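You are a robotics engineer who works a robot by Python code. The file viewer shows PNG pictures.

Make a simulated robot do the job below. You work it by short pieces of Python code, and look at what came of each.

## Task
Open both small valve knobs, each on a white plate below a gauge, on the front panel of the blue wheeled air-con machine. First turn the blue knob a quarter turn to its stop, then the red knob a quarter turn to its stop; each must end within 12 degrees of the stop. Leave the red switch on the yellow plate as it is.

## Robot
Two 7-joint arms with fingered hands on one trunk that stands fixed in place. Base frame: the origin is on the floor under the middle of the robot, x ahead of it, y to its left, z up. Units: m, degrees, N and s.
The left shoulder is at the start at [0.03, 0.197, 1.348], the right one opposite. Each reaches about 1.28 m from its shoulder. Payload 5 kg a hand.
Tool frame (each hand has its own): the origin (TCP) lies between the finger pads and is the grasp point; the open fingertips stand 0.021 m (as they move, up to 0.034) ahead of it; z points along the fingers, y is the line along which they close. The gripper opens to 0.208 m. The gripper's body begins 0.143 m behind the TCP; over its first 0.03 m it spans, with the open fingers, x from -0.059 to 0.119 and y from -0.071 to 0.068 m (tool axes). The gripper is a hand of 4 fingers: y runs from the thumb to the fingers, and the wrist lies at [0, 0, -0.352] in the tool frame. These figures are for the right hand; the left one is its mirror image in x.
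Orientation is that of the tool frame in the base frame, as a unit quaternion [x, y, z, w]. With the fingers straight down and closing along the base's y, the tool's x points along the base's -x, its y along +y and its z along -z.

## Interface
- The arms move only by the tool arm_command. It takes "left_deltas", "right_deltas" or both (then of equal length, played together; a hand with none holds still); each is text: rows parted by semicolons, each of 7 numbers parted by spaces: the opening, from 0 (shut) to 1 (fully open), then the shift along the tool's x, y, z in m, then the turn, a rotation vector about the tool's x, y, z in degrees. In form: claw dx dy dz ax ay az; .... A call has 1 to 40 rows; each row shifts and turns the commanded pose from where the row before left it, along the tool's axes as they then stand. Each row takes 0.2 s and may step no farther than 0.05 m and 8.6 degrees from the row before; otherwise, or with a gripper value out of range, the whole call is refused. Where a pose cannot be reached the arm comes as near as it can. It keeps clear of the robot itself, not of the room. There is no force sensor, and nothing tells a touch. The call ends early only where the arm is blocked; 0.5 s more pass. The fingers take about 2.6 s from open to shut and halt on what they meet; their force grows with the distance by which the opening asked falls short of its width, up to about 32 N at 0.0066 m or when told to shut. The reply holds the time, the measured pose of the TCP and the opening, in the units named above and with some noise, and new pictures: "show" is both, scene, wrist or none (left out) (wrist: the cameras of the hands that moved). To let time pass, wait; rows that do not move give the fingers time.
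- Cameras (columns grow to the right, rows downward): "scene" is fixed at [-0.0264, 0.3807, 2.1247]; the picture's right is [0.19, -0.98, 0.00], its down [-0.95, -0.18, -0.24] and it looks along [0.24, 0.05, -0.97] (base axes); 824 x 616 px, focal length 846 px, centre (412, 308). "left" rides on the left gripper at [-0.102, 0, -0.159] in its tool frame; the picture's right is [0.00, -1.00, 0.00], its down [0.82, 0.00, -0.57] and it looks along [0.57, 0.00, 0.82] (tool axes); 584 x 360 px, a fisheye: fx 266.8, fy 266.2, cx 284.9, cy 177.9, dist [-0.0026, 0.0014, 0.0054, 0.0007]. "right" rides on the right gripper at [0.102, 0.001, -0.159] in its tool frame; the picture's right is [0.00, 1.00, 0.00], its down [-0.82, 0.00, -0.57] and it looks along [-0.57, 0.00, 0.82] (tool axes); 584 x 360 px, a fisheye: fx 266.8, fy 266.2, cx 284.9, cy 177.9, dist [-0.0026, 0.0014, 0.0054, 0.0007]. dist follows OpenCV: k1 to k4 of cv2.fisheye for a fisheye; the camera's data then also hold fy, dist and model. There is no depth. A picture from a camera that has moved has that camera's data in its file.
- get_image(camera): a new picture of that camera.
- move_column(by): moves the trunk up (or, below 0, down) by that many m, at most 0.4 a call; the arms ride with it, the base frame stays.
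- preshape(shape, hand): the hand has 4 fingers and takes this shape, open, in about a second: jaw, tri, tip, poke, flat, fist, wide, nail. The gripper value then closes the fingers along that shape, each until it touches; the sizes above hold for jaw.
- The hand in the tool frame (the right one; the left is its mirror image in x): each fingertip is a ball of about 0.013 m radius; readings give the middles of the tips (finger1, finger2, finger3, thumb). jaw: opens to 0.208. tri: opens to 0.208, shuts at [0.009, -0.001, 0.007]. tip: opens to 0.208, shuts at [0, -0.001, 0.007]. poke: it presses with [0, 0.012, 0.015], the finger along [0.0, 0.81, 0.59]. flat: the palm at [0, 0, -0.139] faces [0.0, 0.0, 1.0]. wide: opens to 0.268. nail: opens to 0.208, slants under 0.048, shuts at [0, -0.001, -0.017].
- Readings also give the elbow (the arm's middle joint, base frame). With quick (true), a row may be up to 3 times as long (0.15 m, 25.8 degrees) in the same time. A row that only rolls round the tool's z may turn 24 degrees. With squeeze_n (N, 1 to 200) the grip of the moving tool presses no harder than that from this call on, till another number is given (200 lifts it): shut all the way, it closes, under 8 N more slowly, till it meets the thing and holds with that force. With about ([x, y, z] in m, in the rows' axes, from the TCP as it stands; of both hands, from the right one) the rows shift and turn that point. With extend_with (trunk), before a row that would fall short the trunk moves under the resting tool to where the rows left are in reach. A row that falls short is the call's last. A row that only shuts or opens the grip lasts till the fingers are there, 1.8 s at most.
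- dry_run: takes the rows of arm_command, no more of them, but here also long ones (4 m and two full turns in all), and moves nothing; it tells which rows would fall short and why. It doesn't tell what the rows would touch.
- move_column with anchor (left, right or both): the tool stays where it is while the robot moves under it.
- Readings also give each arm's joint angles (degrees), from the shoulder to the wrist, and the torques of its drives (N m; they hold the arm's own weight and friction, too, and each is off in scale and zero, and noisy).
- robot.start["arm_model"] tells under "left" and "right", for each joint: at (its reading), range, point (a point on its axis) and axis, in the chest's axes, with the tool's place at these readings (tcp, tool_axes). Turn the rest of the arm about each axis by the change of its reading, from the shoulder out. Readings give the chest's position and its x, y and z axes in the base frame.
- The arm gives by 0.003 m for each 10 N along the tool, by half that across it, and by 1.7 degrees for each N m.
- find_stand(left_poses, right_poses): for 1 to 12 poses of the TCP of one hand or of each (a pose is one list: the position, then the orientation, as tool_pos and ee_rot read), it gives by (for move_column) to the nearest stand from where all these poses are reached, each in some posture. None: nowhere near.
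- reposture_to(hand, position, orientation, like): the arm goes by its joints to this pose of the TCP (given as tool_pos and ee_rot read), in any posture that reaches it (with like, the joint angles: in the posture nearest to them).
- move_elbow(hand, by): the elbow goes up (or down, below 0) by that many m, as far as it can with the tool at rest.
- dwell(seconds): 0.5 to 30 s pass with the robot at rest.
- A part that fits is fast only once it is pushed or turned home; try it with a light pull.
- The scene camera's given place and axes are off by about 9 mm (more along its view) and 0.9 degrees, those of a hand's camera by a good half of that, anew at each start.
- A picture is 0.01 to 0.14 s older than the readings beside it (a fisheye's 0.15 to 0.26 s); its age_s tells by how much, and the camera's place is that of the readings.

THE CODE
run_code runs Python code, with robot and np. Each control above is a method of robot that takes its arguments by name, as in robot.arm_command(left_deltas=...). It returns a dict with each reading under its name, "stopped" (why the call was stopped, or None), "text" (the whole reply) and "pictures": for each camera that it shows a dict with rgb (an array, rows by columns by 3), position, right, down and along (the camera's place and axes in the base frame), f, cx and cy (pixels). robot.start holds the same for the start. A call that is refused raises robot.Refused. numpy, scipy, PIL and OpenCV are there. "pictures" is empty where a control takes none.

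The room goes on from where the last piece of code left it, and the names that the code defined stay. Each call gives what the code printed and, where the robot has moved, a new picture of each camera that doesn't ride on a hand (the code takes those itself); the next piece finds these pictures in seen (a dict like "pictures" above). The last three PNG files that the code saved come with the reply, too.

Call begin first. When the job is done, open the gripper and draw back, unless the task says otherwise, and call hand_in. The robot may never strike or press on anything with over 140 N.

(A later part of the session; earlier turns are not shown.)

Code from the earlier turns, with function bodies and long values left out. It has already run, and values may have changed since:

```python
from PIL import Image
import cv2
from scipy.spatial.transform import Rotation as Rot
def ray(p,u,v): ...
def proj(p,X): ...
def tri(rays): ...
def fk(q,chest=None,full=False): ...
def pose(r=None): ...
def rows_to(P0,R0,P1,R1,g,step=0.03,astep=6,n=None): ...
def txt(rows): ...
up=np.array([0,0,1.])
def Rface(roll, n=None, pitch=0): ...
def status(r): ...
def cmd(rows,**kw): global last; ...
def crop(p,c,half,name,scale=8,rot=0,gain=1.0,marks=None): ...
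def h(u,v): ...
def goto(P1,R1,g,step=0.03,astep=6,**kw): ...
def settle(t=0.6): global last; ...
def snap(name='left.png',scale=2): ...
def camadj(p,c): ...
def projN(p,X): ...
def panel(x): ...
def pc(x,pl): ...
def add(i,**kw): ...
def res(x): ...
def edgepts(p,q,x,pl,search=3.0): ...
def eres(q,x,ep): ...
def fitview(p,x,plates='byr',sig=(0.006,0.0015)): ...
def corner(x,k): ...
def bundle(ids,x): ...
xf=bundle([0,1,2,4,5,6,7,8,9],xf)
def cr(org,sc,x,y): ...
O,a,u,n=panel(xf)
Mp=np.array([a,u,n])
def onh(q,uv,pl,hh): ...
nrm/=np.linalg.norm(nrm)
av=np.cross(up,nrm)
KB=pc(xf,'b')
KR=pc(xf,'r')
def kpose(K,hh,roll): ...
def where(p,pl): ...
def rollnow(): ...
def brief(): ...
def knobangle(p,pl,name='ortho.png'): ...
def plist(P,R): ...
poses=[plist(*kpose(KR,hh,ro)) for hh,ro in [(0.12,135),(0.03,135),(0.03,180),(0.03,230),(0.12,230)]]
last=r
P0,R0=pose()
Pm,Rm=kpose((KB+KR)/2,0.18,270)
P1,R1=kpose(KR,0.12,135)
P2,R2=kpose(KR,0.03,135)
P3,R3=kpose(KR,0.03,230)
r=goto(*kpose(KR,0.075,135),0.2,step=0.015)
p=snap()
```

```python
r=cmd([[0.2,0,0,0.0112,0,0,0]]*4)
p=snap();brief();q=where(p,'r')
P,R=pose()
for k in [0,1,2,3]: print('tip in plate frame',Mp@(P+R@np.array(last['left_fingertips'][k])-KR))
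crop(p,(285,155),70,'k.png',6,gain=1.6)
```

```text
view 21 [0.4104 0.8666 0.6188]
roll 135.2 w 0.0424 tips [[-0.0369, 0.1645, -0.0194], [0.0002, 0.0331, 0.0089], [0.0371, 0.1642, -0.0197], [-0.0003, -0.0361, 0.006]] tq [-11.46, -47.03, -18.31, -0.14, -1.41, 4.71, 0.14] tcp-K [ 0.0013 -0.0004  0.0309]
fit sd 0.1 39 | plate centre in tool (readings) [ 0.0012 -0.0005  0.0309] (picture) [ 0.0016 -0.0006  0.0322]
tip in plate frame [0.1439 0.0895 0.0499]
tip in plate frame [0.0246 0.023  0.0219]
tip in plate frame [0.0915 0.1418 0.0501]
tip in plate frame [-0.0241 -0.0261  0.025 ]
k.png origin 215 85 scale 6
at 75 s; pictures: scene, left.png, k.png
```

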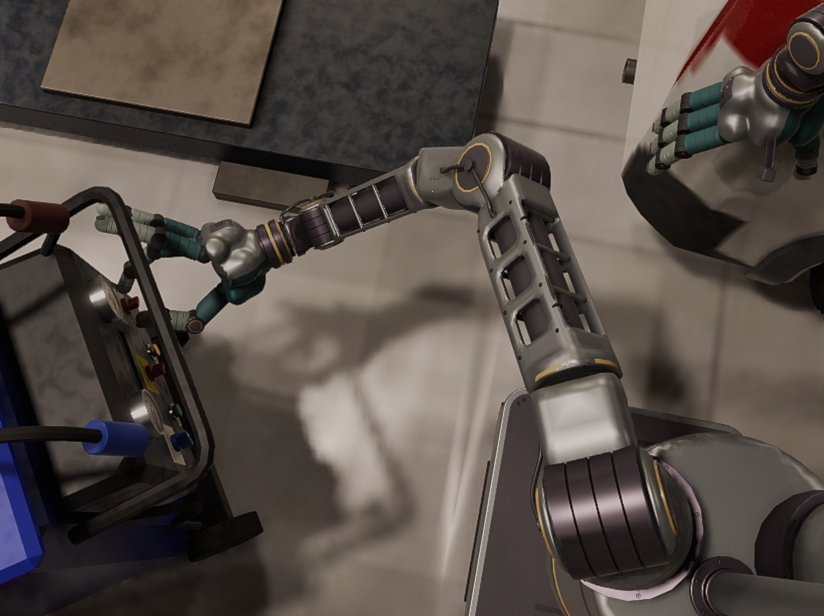

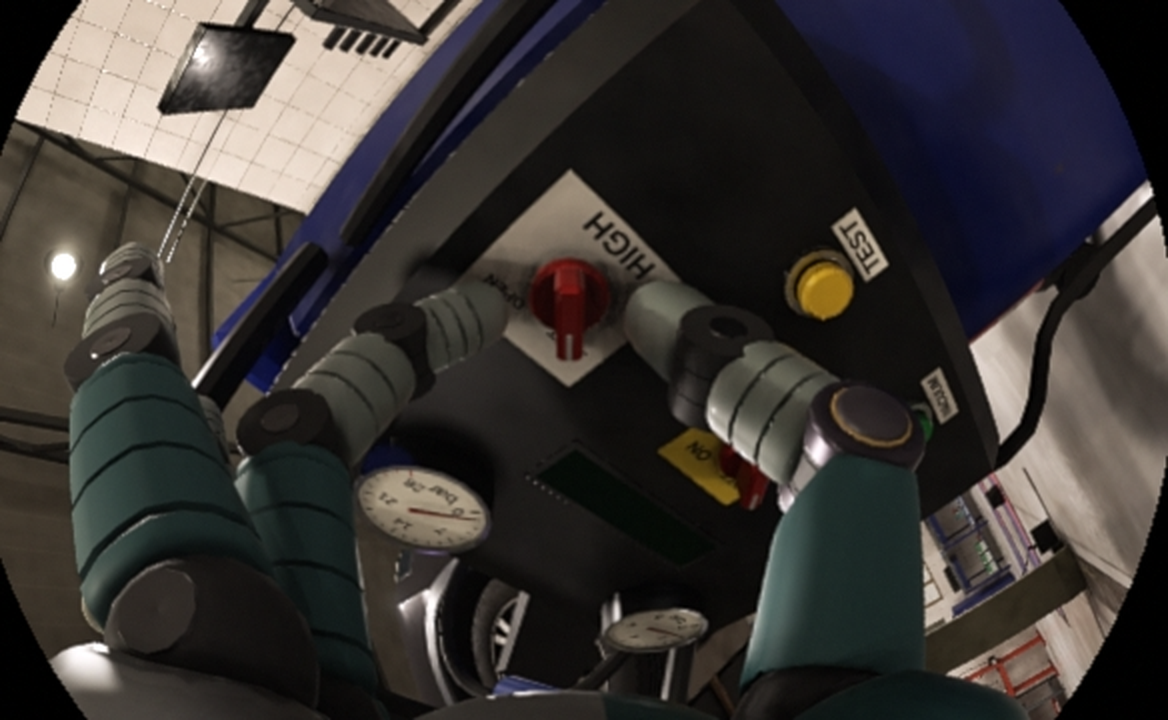

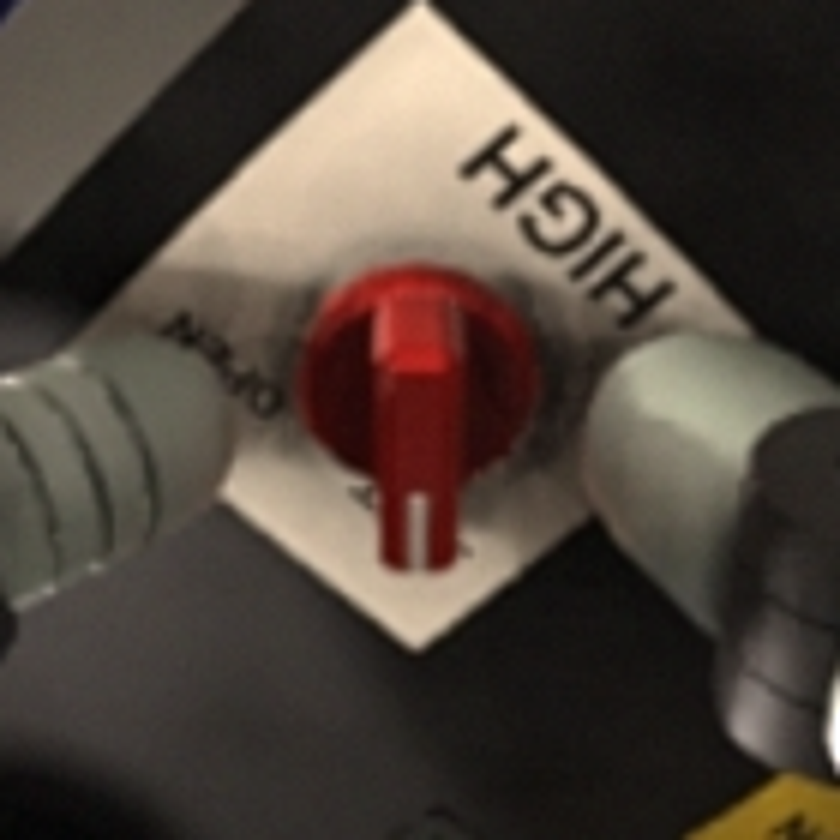

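```python
r=cmd([[0.2,0.0011,-0.0003,0.0009,0,0,0]])
r=cmd([[0.08,0,0,0,0,0,0]],squeeze_n=18)
r=cmd([[0.0,0,0,0,0,0,0],[0.0,0,0,0,0,0,0]],squeeze_n=18)
p=snap(None);brief()
crop(p,(285,155),70,'k0.png',6,gain=1.6)
gap=last['left_fingertips'][1][1]-last['left_fingertips'][3][1]-0.028
print('gap',gap)
if 0.005<gap<0.012:
    r=cmd([[0,0,0,0,0,0,3]]*10,about=[0,-0.0007,0],squeeze_n=18)
    p=snap();brief()
    crop(p,(285,155),70,'k1.png',6,gain=1.6)
```

```text
view 22 [0.4092 0.8666 0.6203]
roll 135.2 w 0.0177 tips [[-0.0373, 0.128, 0.0039], [0.0004, 0.0169, 0.0055], [0.0372, 0.1289, 0.0037], [0.0001, -0.0203, 0.0038]] tq [-8.18, -45.61, -18.18, 1.76, -0.8, 4.21, 0.15] tcp-K [0.0011 0.0032 0.0317]
k0.png origin 215 85 scale 6
gap 0.009199999999999996
view 23 [0.3731 0.8418 0.5934]
roll 164.7 w 0.0178 tips [[-0.037, 0.1251, 0.0061], [0.0004, 0.0169, 0.0055], [0.0368, 0.1248, 0.0068], [0.0001, -0.0203, 0.0038]] tq [-5.34, -46.04, -16.92, 2.0, 0.12, 4.24, 0.2] tcp-K [0.0027 0.0018 0.0308]
k1.png origin 215 85 scale 6
at 81 s; pictures: scene, k0.png, left.png, k1.png
```

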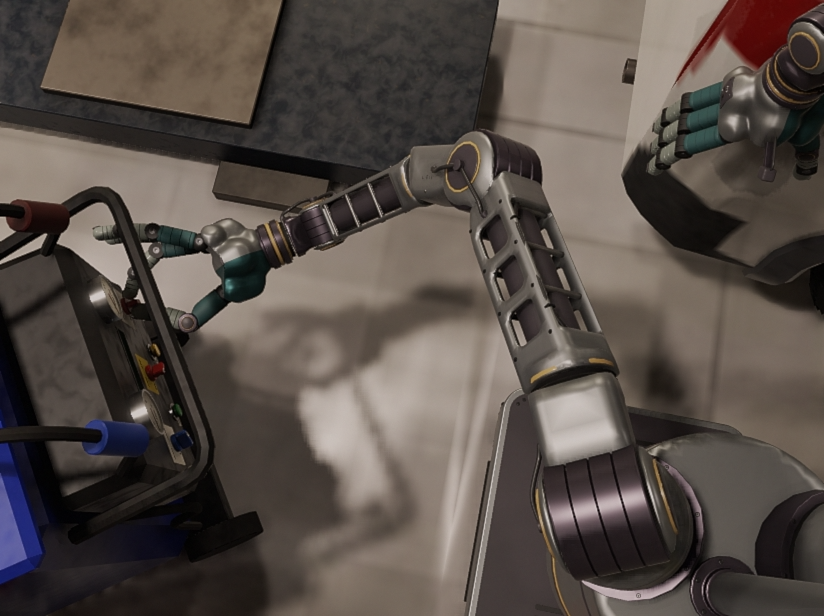

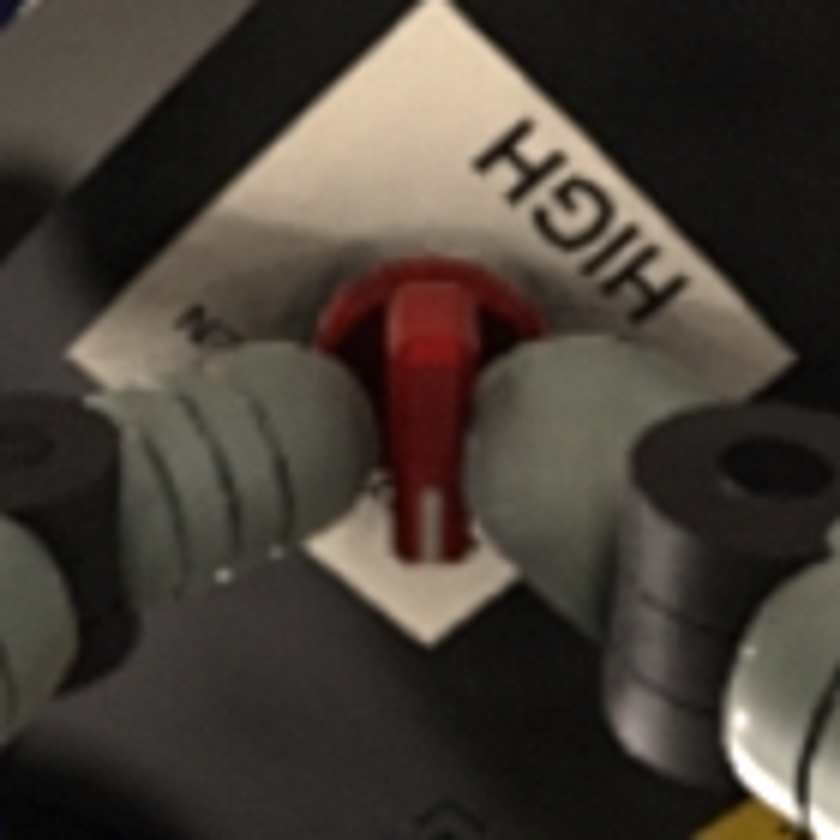

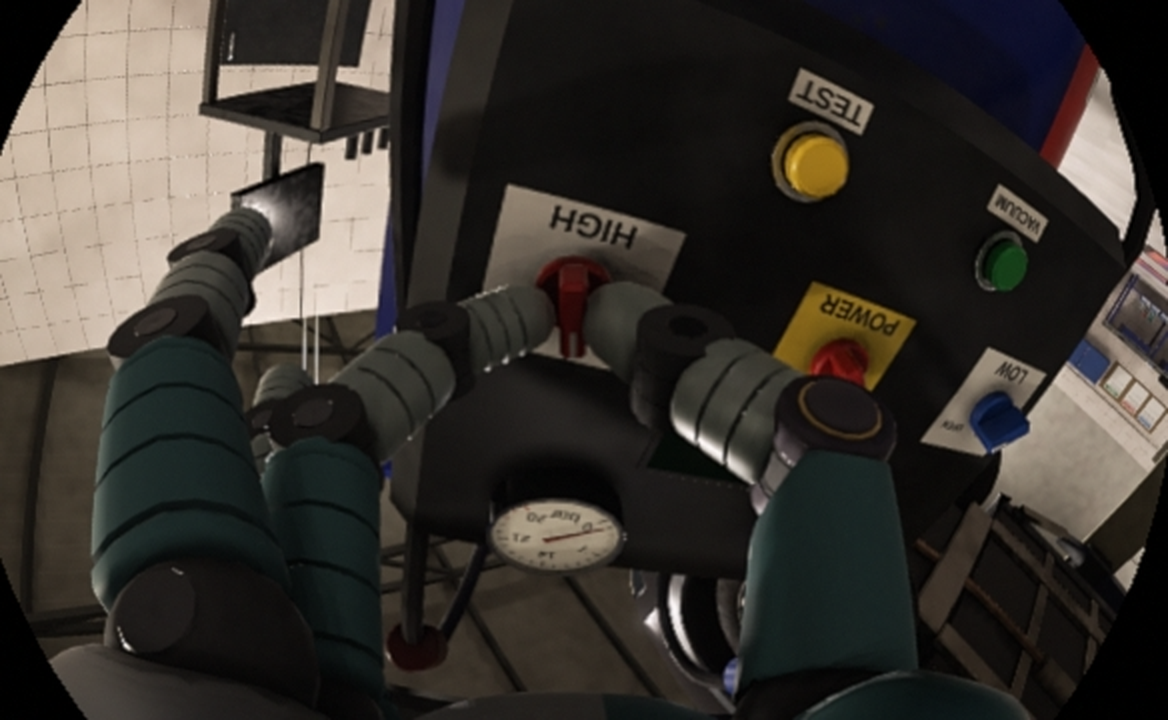

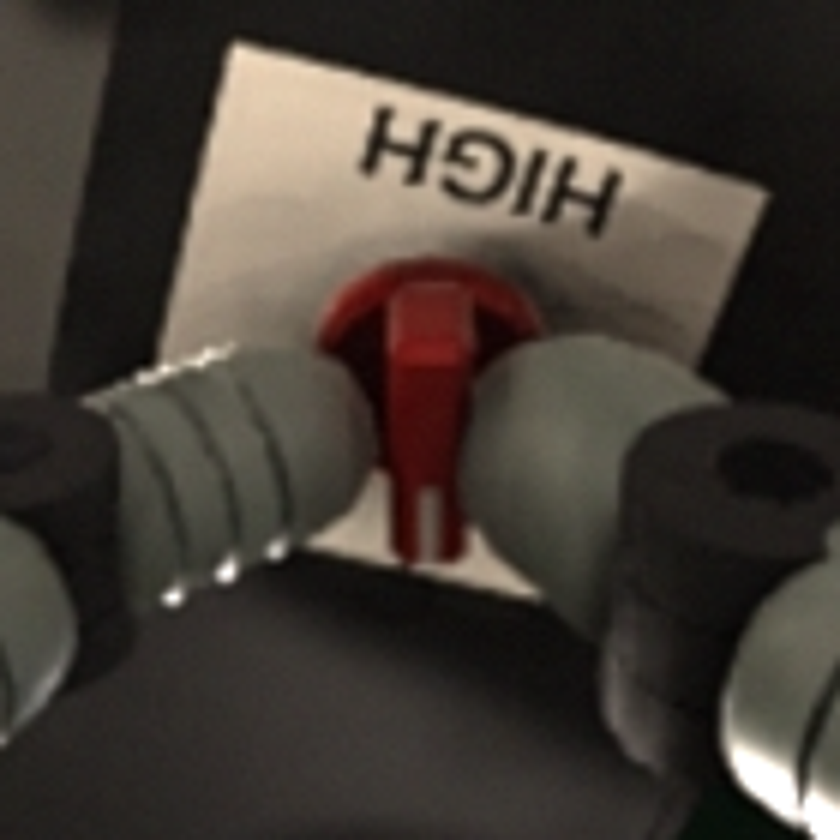

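```python
r=cmd([[0,0,0,0,0,0,3]]*10,about=[0,-0.0007,0],squeeze_n=18)
settle();brief()
r=cmd([[0,0,0,0,0,0,3]]*9+[[0,0,0,0,0,0,1.5]]*2,about=[0,-0.0007,0],squeeze_n=18)
p=snap(None);brief()
crop(p,(285,155),70,'k0.png',6,gain=1.6)
r=cmd([[0,0,0,0,0,0,1.7]]*2,about=[0,-0.0007,0],squeeze_n=18)
p=snap();brief()
crop(p,(285,155),70,'k1.png',6,gain=1.6)
```

```text
roll -165.1 w 0.0175 tips [[-0.037, 0.1251, 0.0061], [-0.0001, 0.0164, 0.0072], [0.0368, 0.1248, 0.0068], [0.0001, -0.0203, 0.0038]] tq [-5.93, -46.05, -15.64, 1.57, 0.58, 4.67, 0.17] tcp-K [0.0028 0.0011 0.0309]
view 24 [0.2937 0.7849 0.6182]
roll -135.2 w 0.0175 tips [[-0.037, 0.1251, 0.0061], [-0.0001, 0.0164, 0.0072], [0.0368, 0.1248, 0.0068], [0.0001, -0.0203, 0.0038]] tq [-4.79, -47.64, -16.93, 0.7, 0.3, 5.34, 0.08] tcp-K [ 0.0037 -0.0003  0.0304]
k0.png origin 215 85 scale 6
view 25 [0.2891 0.7817 0.6219]
roll -131.7 w 0.0175 tips [[-0.037, 0.1251, 0.0061], [-0.0001, 0.0164, 0.0072], [0.0368, 0.1248, 0.0068], [0.0001, -0.0203, 0.0038]] tq [-6.38, -48.47, -17.31, 0.64, 0.15, 6.21, -0.03] tcp-K [ 0.0036 -0.0002  0.0305]
k1.png origin 215 85 scale 6
at 88 s; pictures: scene, k0.png, left.png, k1.png
```

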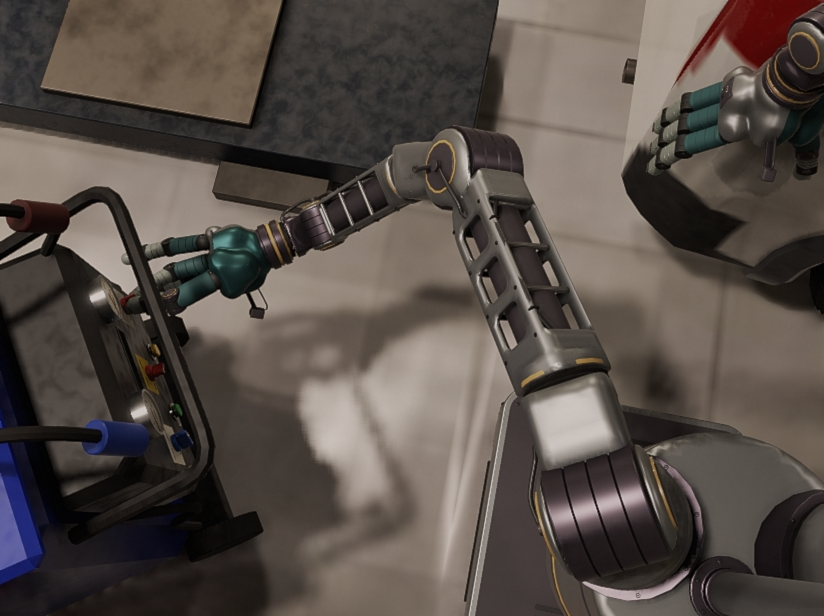

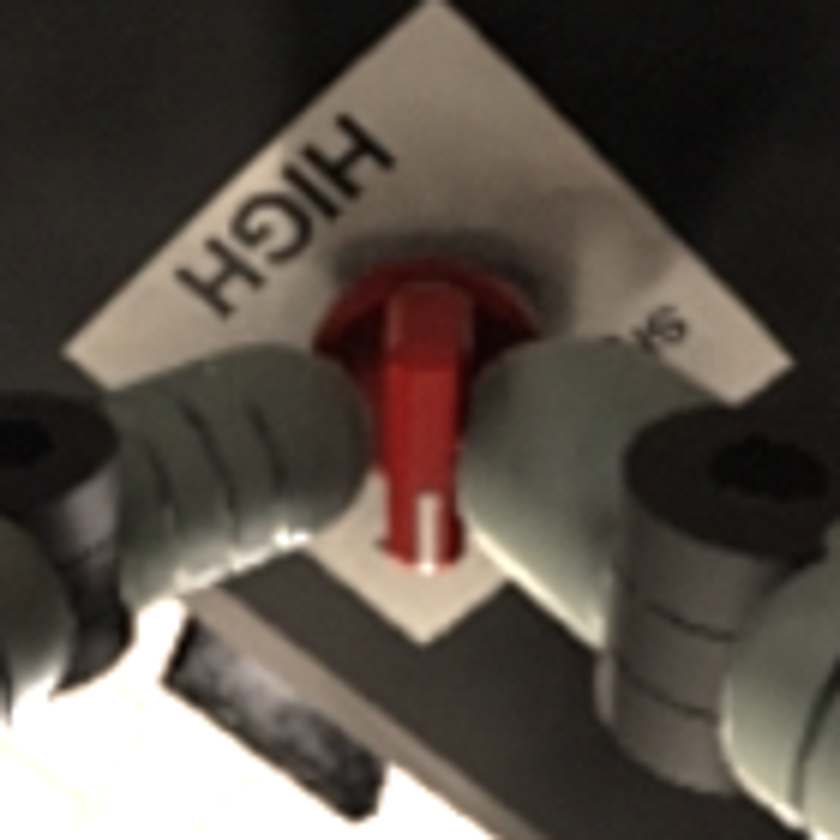

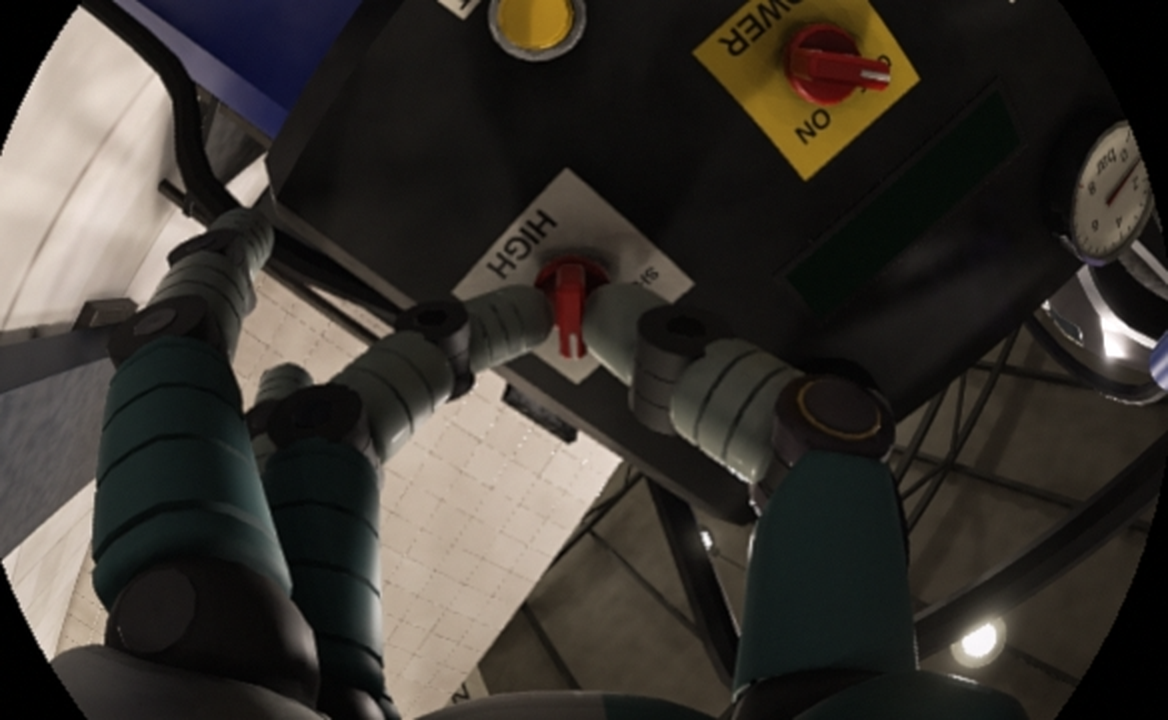

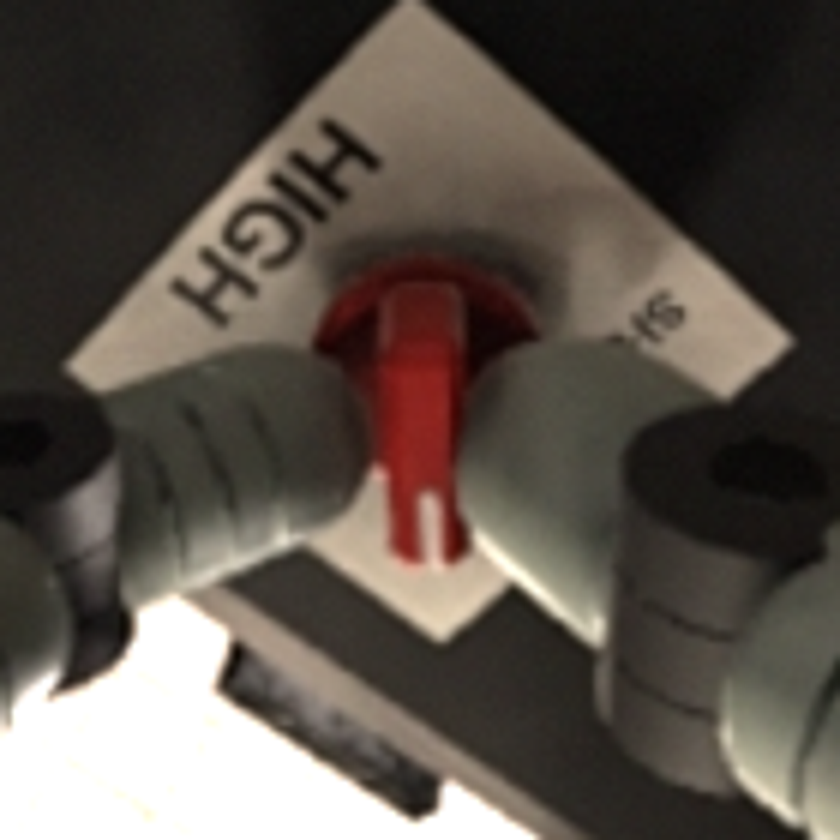

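```python
r=cmd([[0.2,0,0,0,0,0,0]]*3);settle();brief()
r=cmd([[0.2,0,0,-0.01,0,0,0]]*4+[[0.2,0,0,-0.02,0,0,0]]*4)
Cn=pc(xf,'y')
r=goto(Cn+0.19*nrm,Rface(270),0.6,astep=8)
r=goto(Cn+0.19*nrm-0.03*up,Rface(360),1.0,astep=8)
settle(2)
p=snap();status(last)
q,c,ep,sd=fitview(p,xf,sig=(0.003,0.003));print('panel fit: pose change',np.degrees(c[:3]),c[3:],sd)
tiles=[]
for pl in 'byr':
    g=np.arange(-0.04,0.04,0.0002);A,U=np.meshgrid(g,-g)
    X=pc(xf,pl)+0.0292*n+A[...,None]*a+U[...,None]*u
    uv=projN(q,X.reshape(-1,3)).reshape(len(g),len(g),2).astype(np.float32)
    im=np.clip(cv2.remap(p['rgb'],uv[...,0],uv[...,1],cv2.INTER_CUBIC)*1.4,0,255).astype(np.uint8)
    sg=-1 if pl=='y' else 1
    cv2.line(im,(200+sg*70,130),(200+sg*150,50),(0,255,0),1);cv2.line(im,(200-sg*70,270),(200-sg*150,350),(0,255,0),1)
    tiles.append(im)
Image.fromarray(np.hstack(tiles)).save('ortho.png')
```

```text
roll -131.5 w 0.0418 tips [[-0.0362, 0.1644, -0.0197], [0.0, 0.0348, 0.009], [0.0372, 0.1641, -0.0198], [-0.0002, -0.0367, 0.0062]] tq [-11.39, -48.98, -15.93, -3.14, -1.32, 4.78, 0.09] tcp-K [-0.0004  0.0019  0.0296]
view 26 [0.3342 0.6225 0.7622]
stopped None t 99.1
  left_tool_pos [0.2431, 0.7525, 0.6597]
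  left_ee_rot [0.629, -0.324, -0.627, -0.326]
  left_grip_width 0.2077
  left_fingertips [[-0.0362, 0.1644, -0.0197], [-0.0001, 0.1166, 0.0082], [0.0372, 0.1641, -0.0198], [-0.0002, -0.1208, 0.0062]]
  left_joint angles [20.3, 86.9, -31.7, 91.0, -74.7, 76.2, -88.3]
  left_joint torques [-10.89, -42.51, -9.48, 0.96, 0.13, 4.98, -0.39]
  left_elbow [0.4713, 0.3707, 1.0974]
  chest position [0.0037, 0.0033, 1.1691]
panel fit: pose change [-0.052   0.0598  0.1742] [-0.0005  0.0008 -0.0003] 0.09594291836156803
at 99 s; pictures: scene, left.png, ortho.png
```

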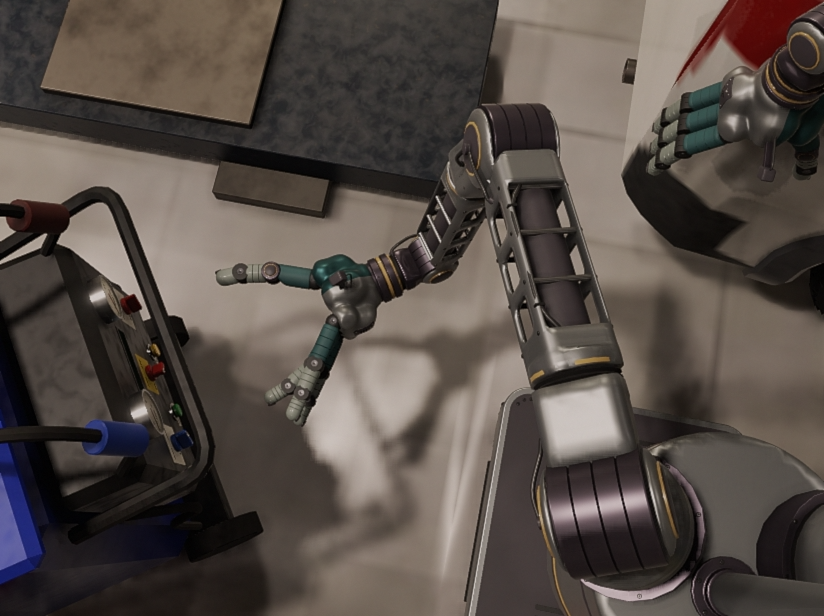

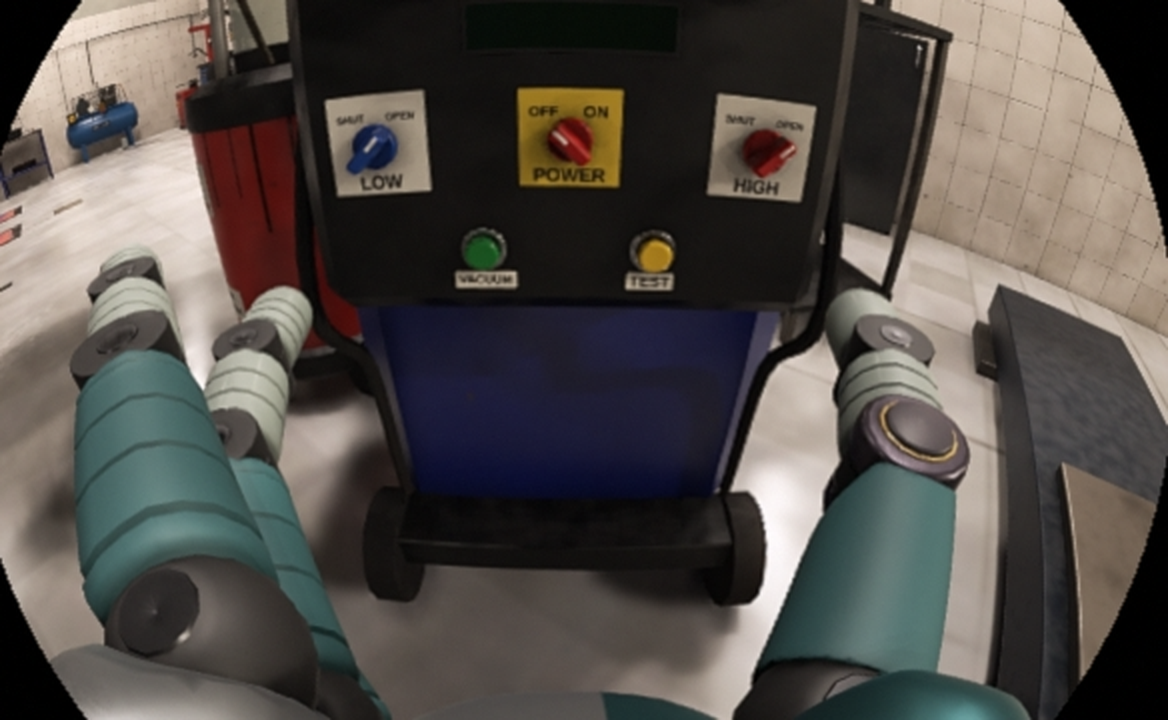

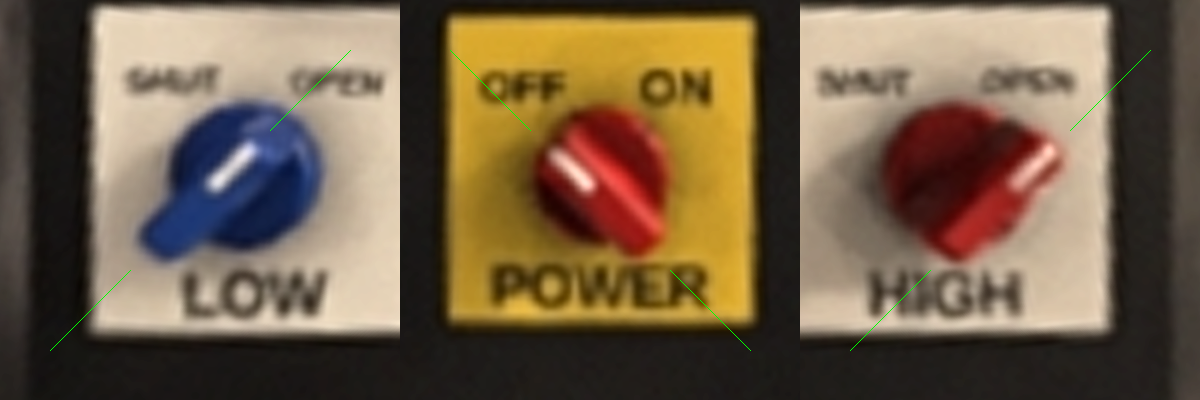

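```python
r=cmd([[1,0,0,-0.02,0,0,0]]*4)
p=snap();status(last)
```

```text
view 27 [0.3795 0.5561 0.7624]
stopped None t 101.0
  left_tool_pos [0.2901, 0.6865, 0.6608]
  left_ee_rot [0.629, -0.324, -0.627, -0.326]
  left_grip_width 0.2077
  left_fingertips [[-0.0362, 0.1644, -0.0197], [-0.0001, 0.1166, 0.0082], [0.0372, 0.1641, -0.0198], [-0.0002, -0.1208, 0.0062]]
  left_joint angles [15.9, 87.0, -27.3, 90.2, -70.6, 81.4, -89.7]
  left_joint torques [-12.41, -42.66, -7.06, 0.83, -0.01, 4.95, -0.37]
  left_elbow [0.484, 0.3335, 1.104]
  chest position [0.0047, 0.0013, 1.1664]
at 101 s; pictures: scene, left.png
```

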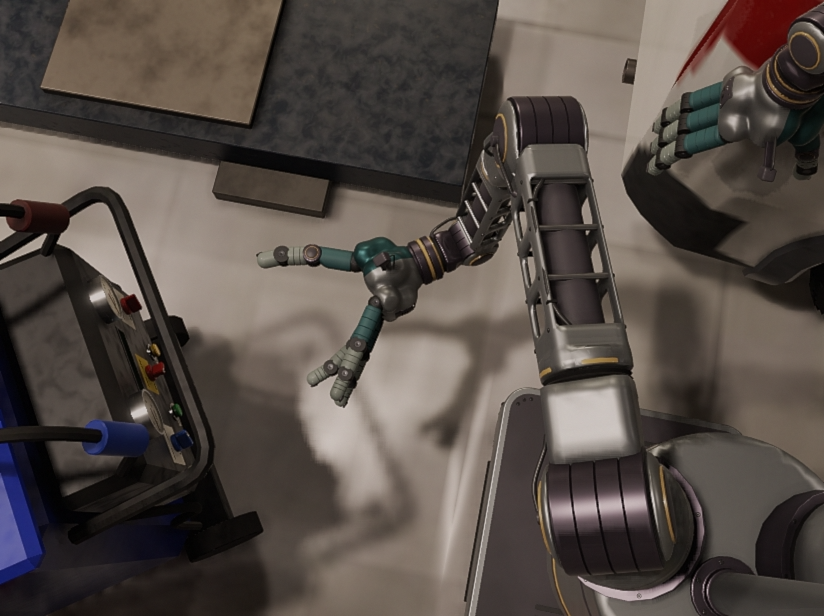

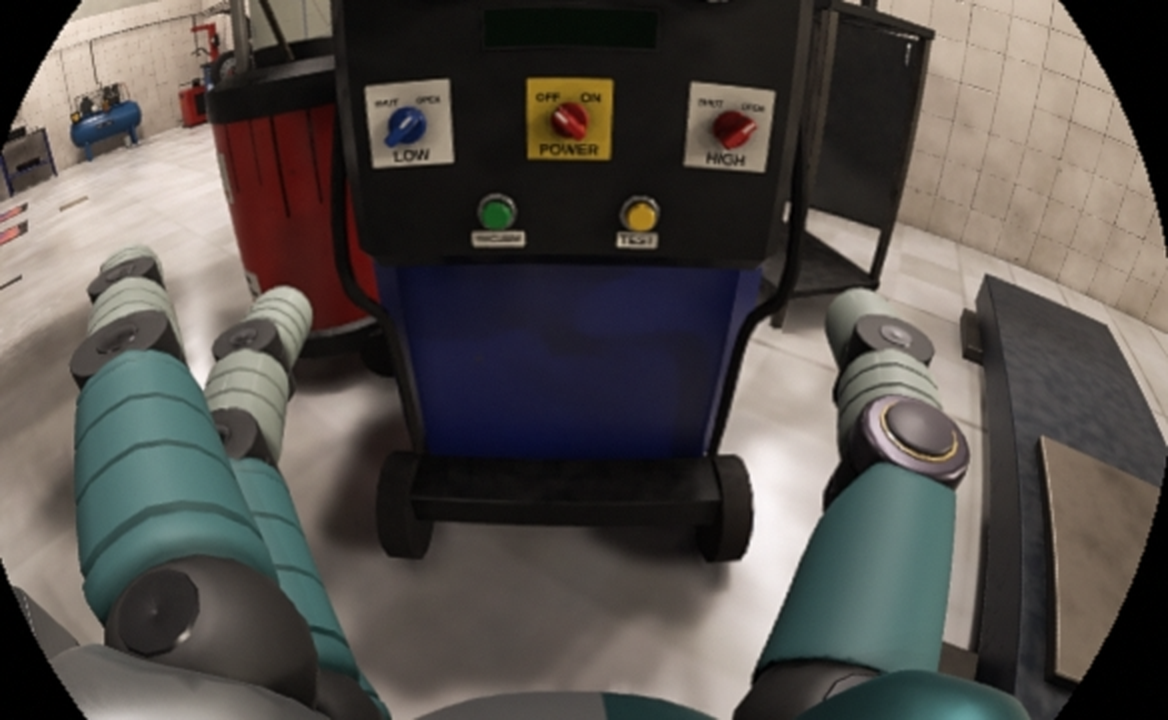

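Request:
hand_in()

```text
Handed in.
```

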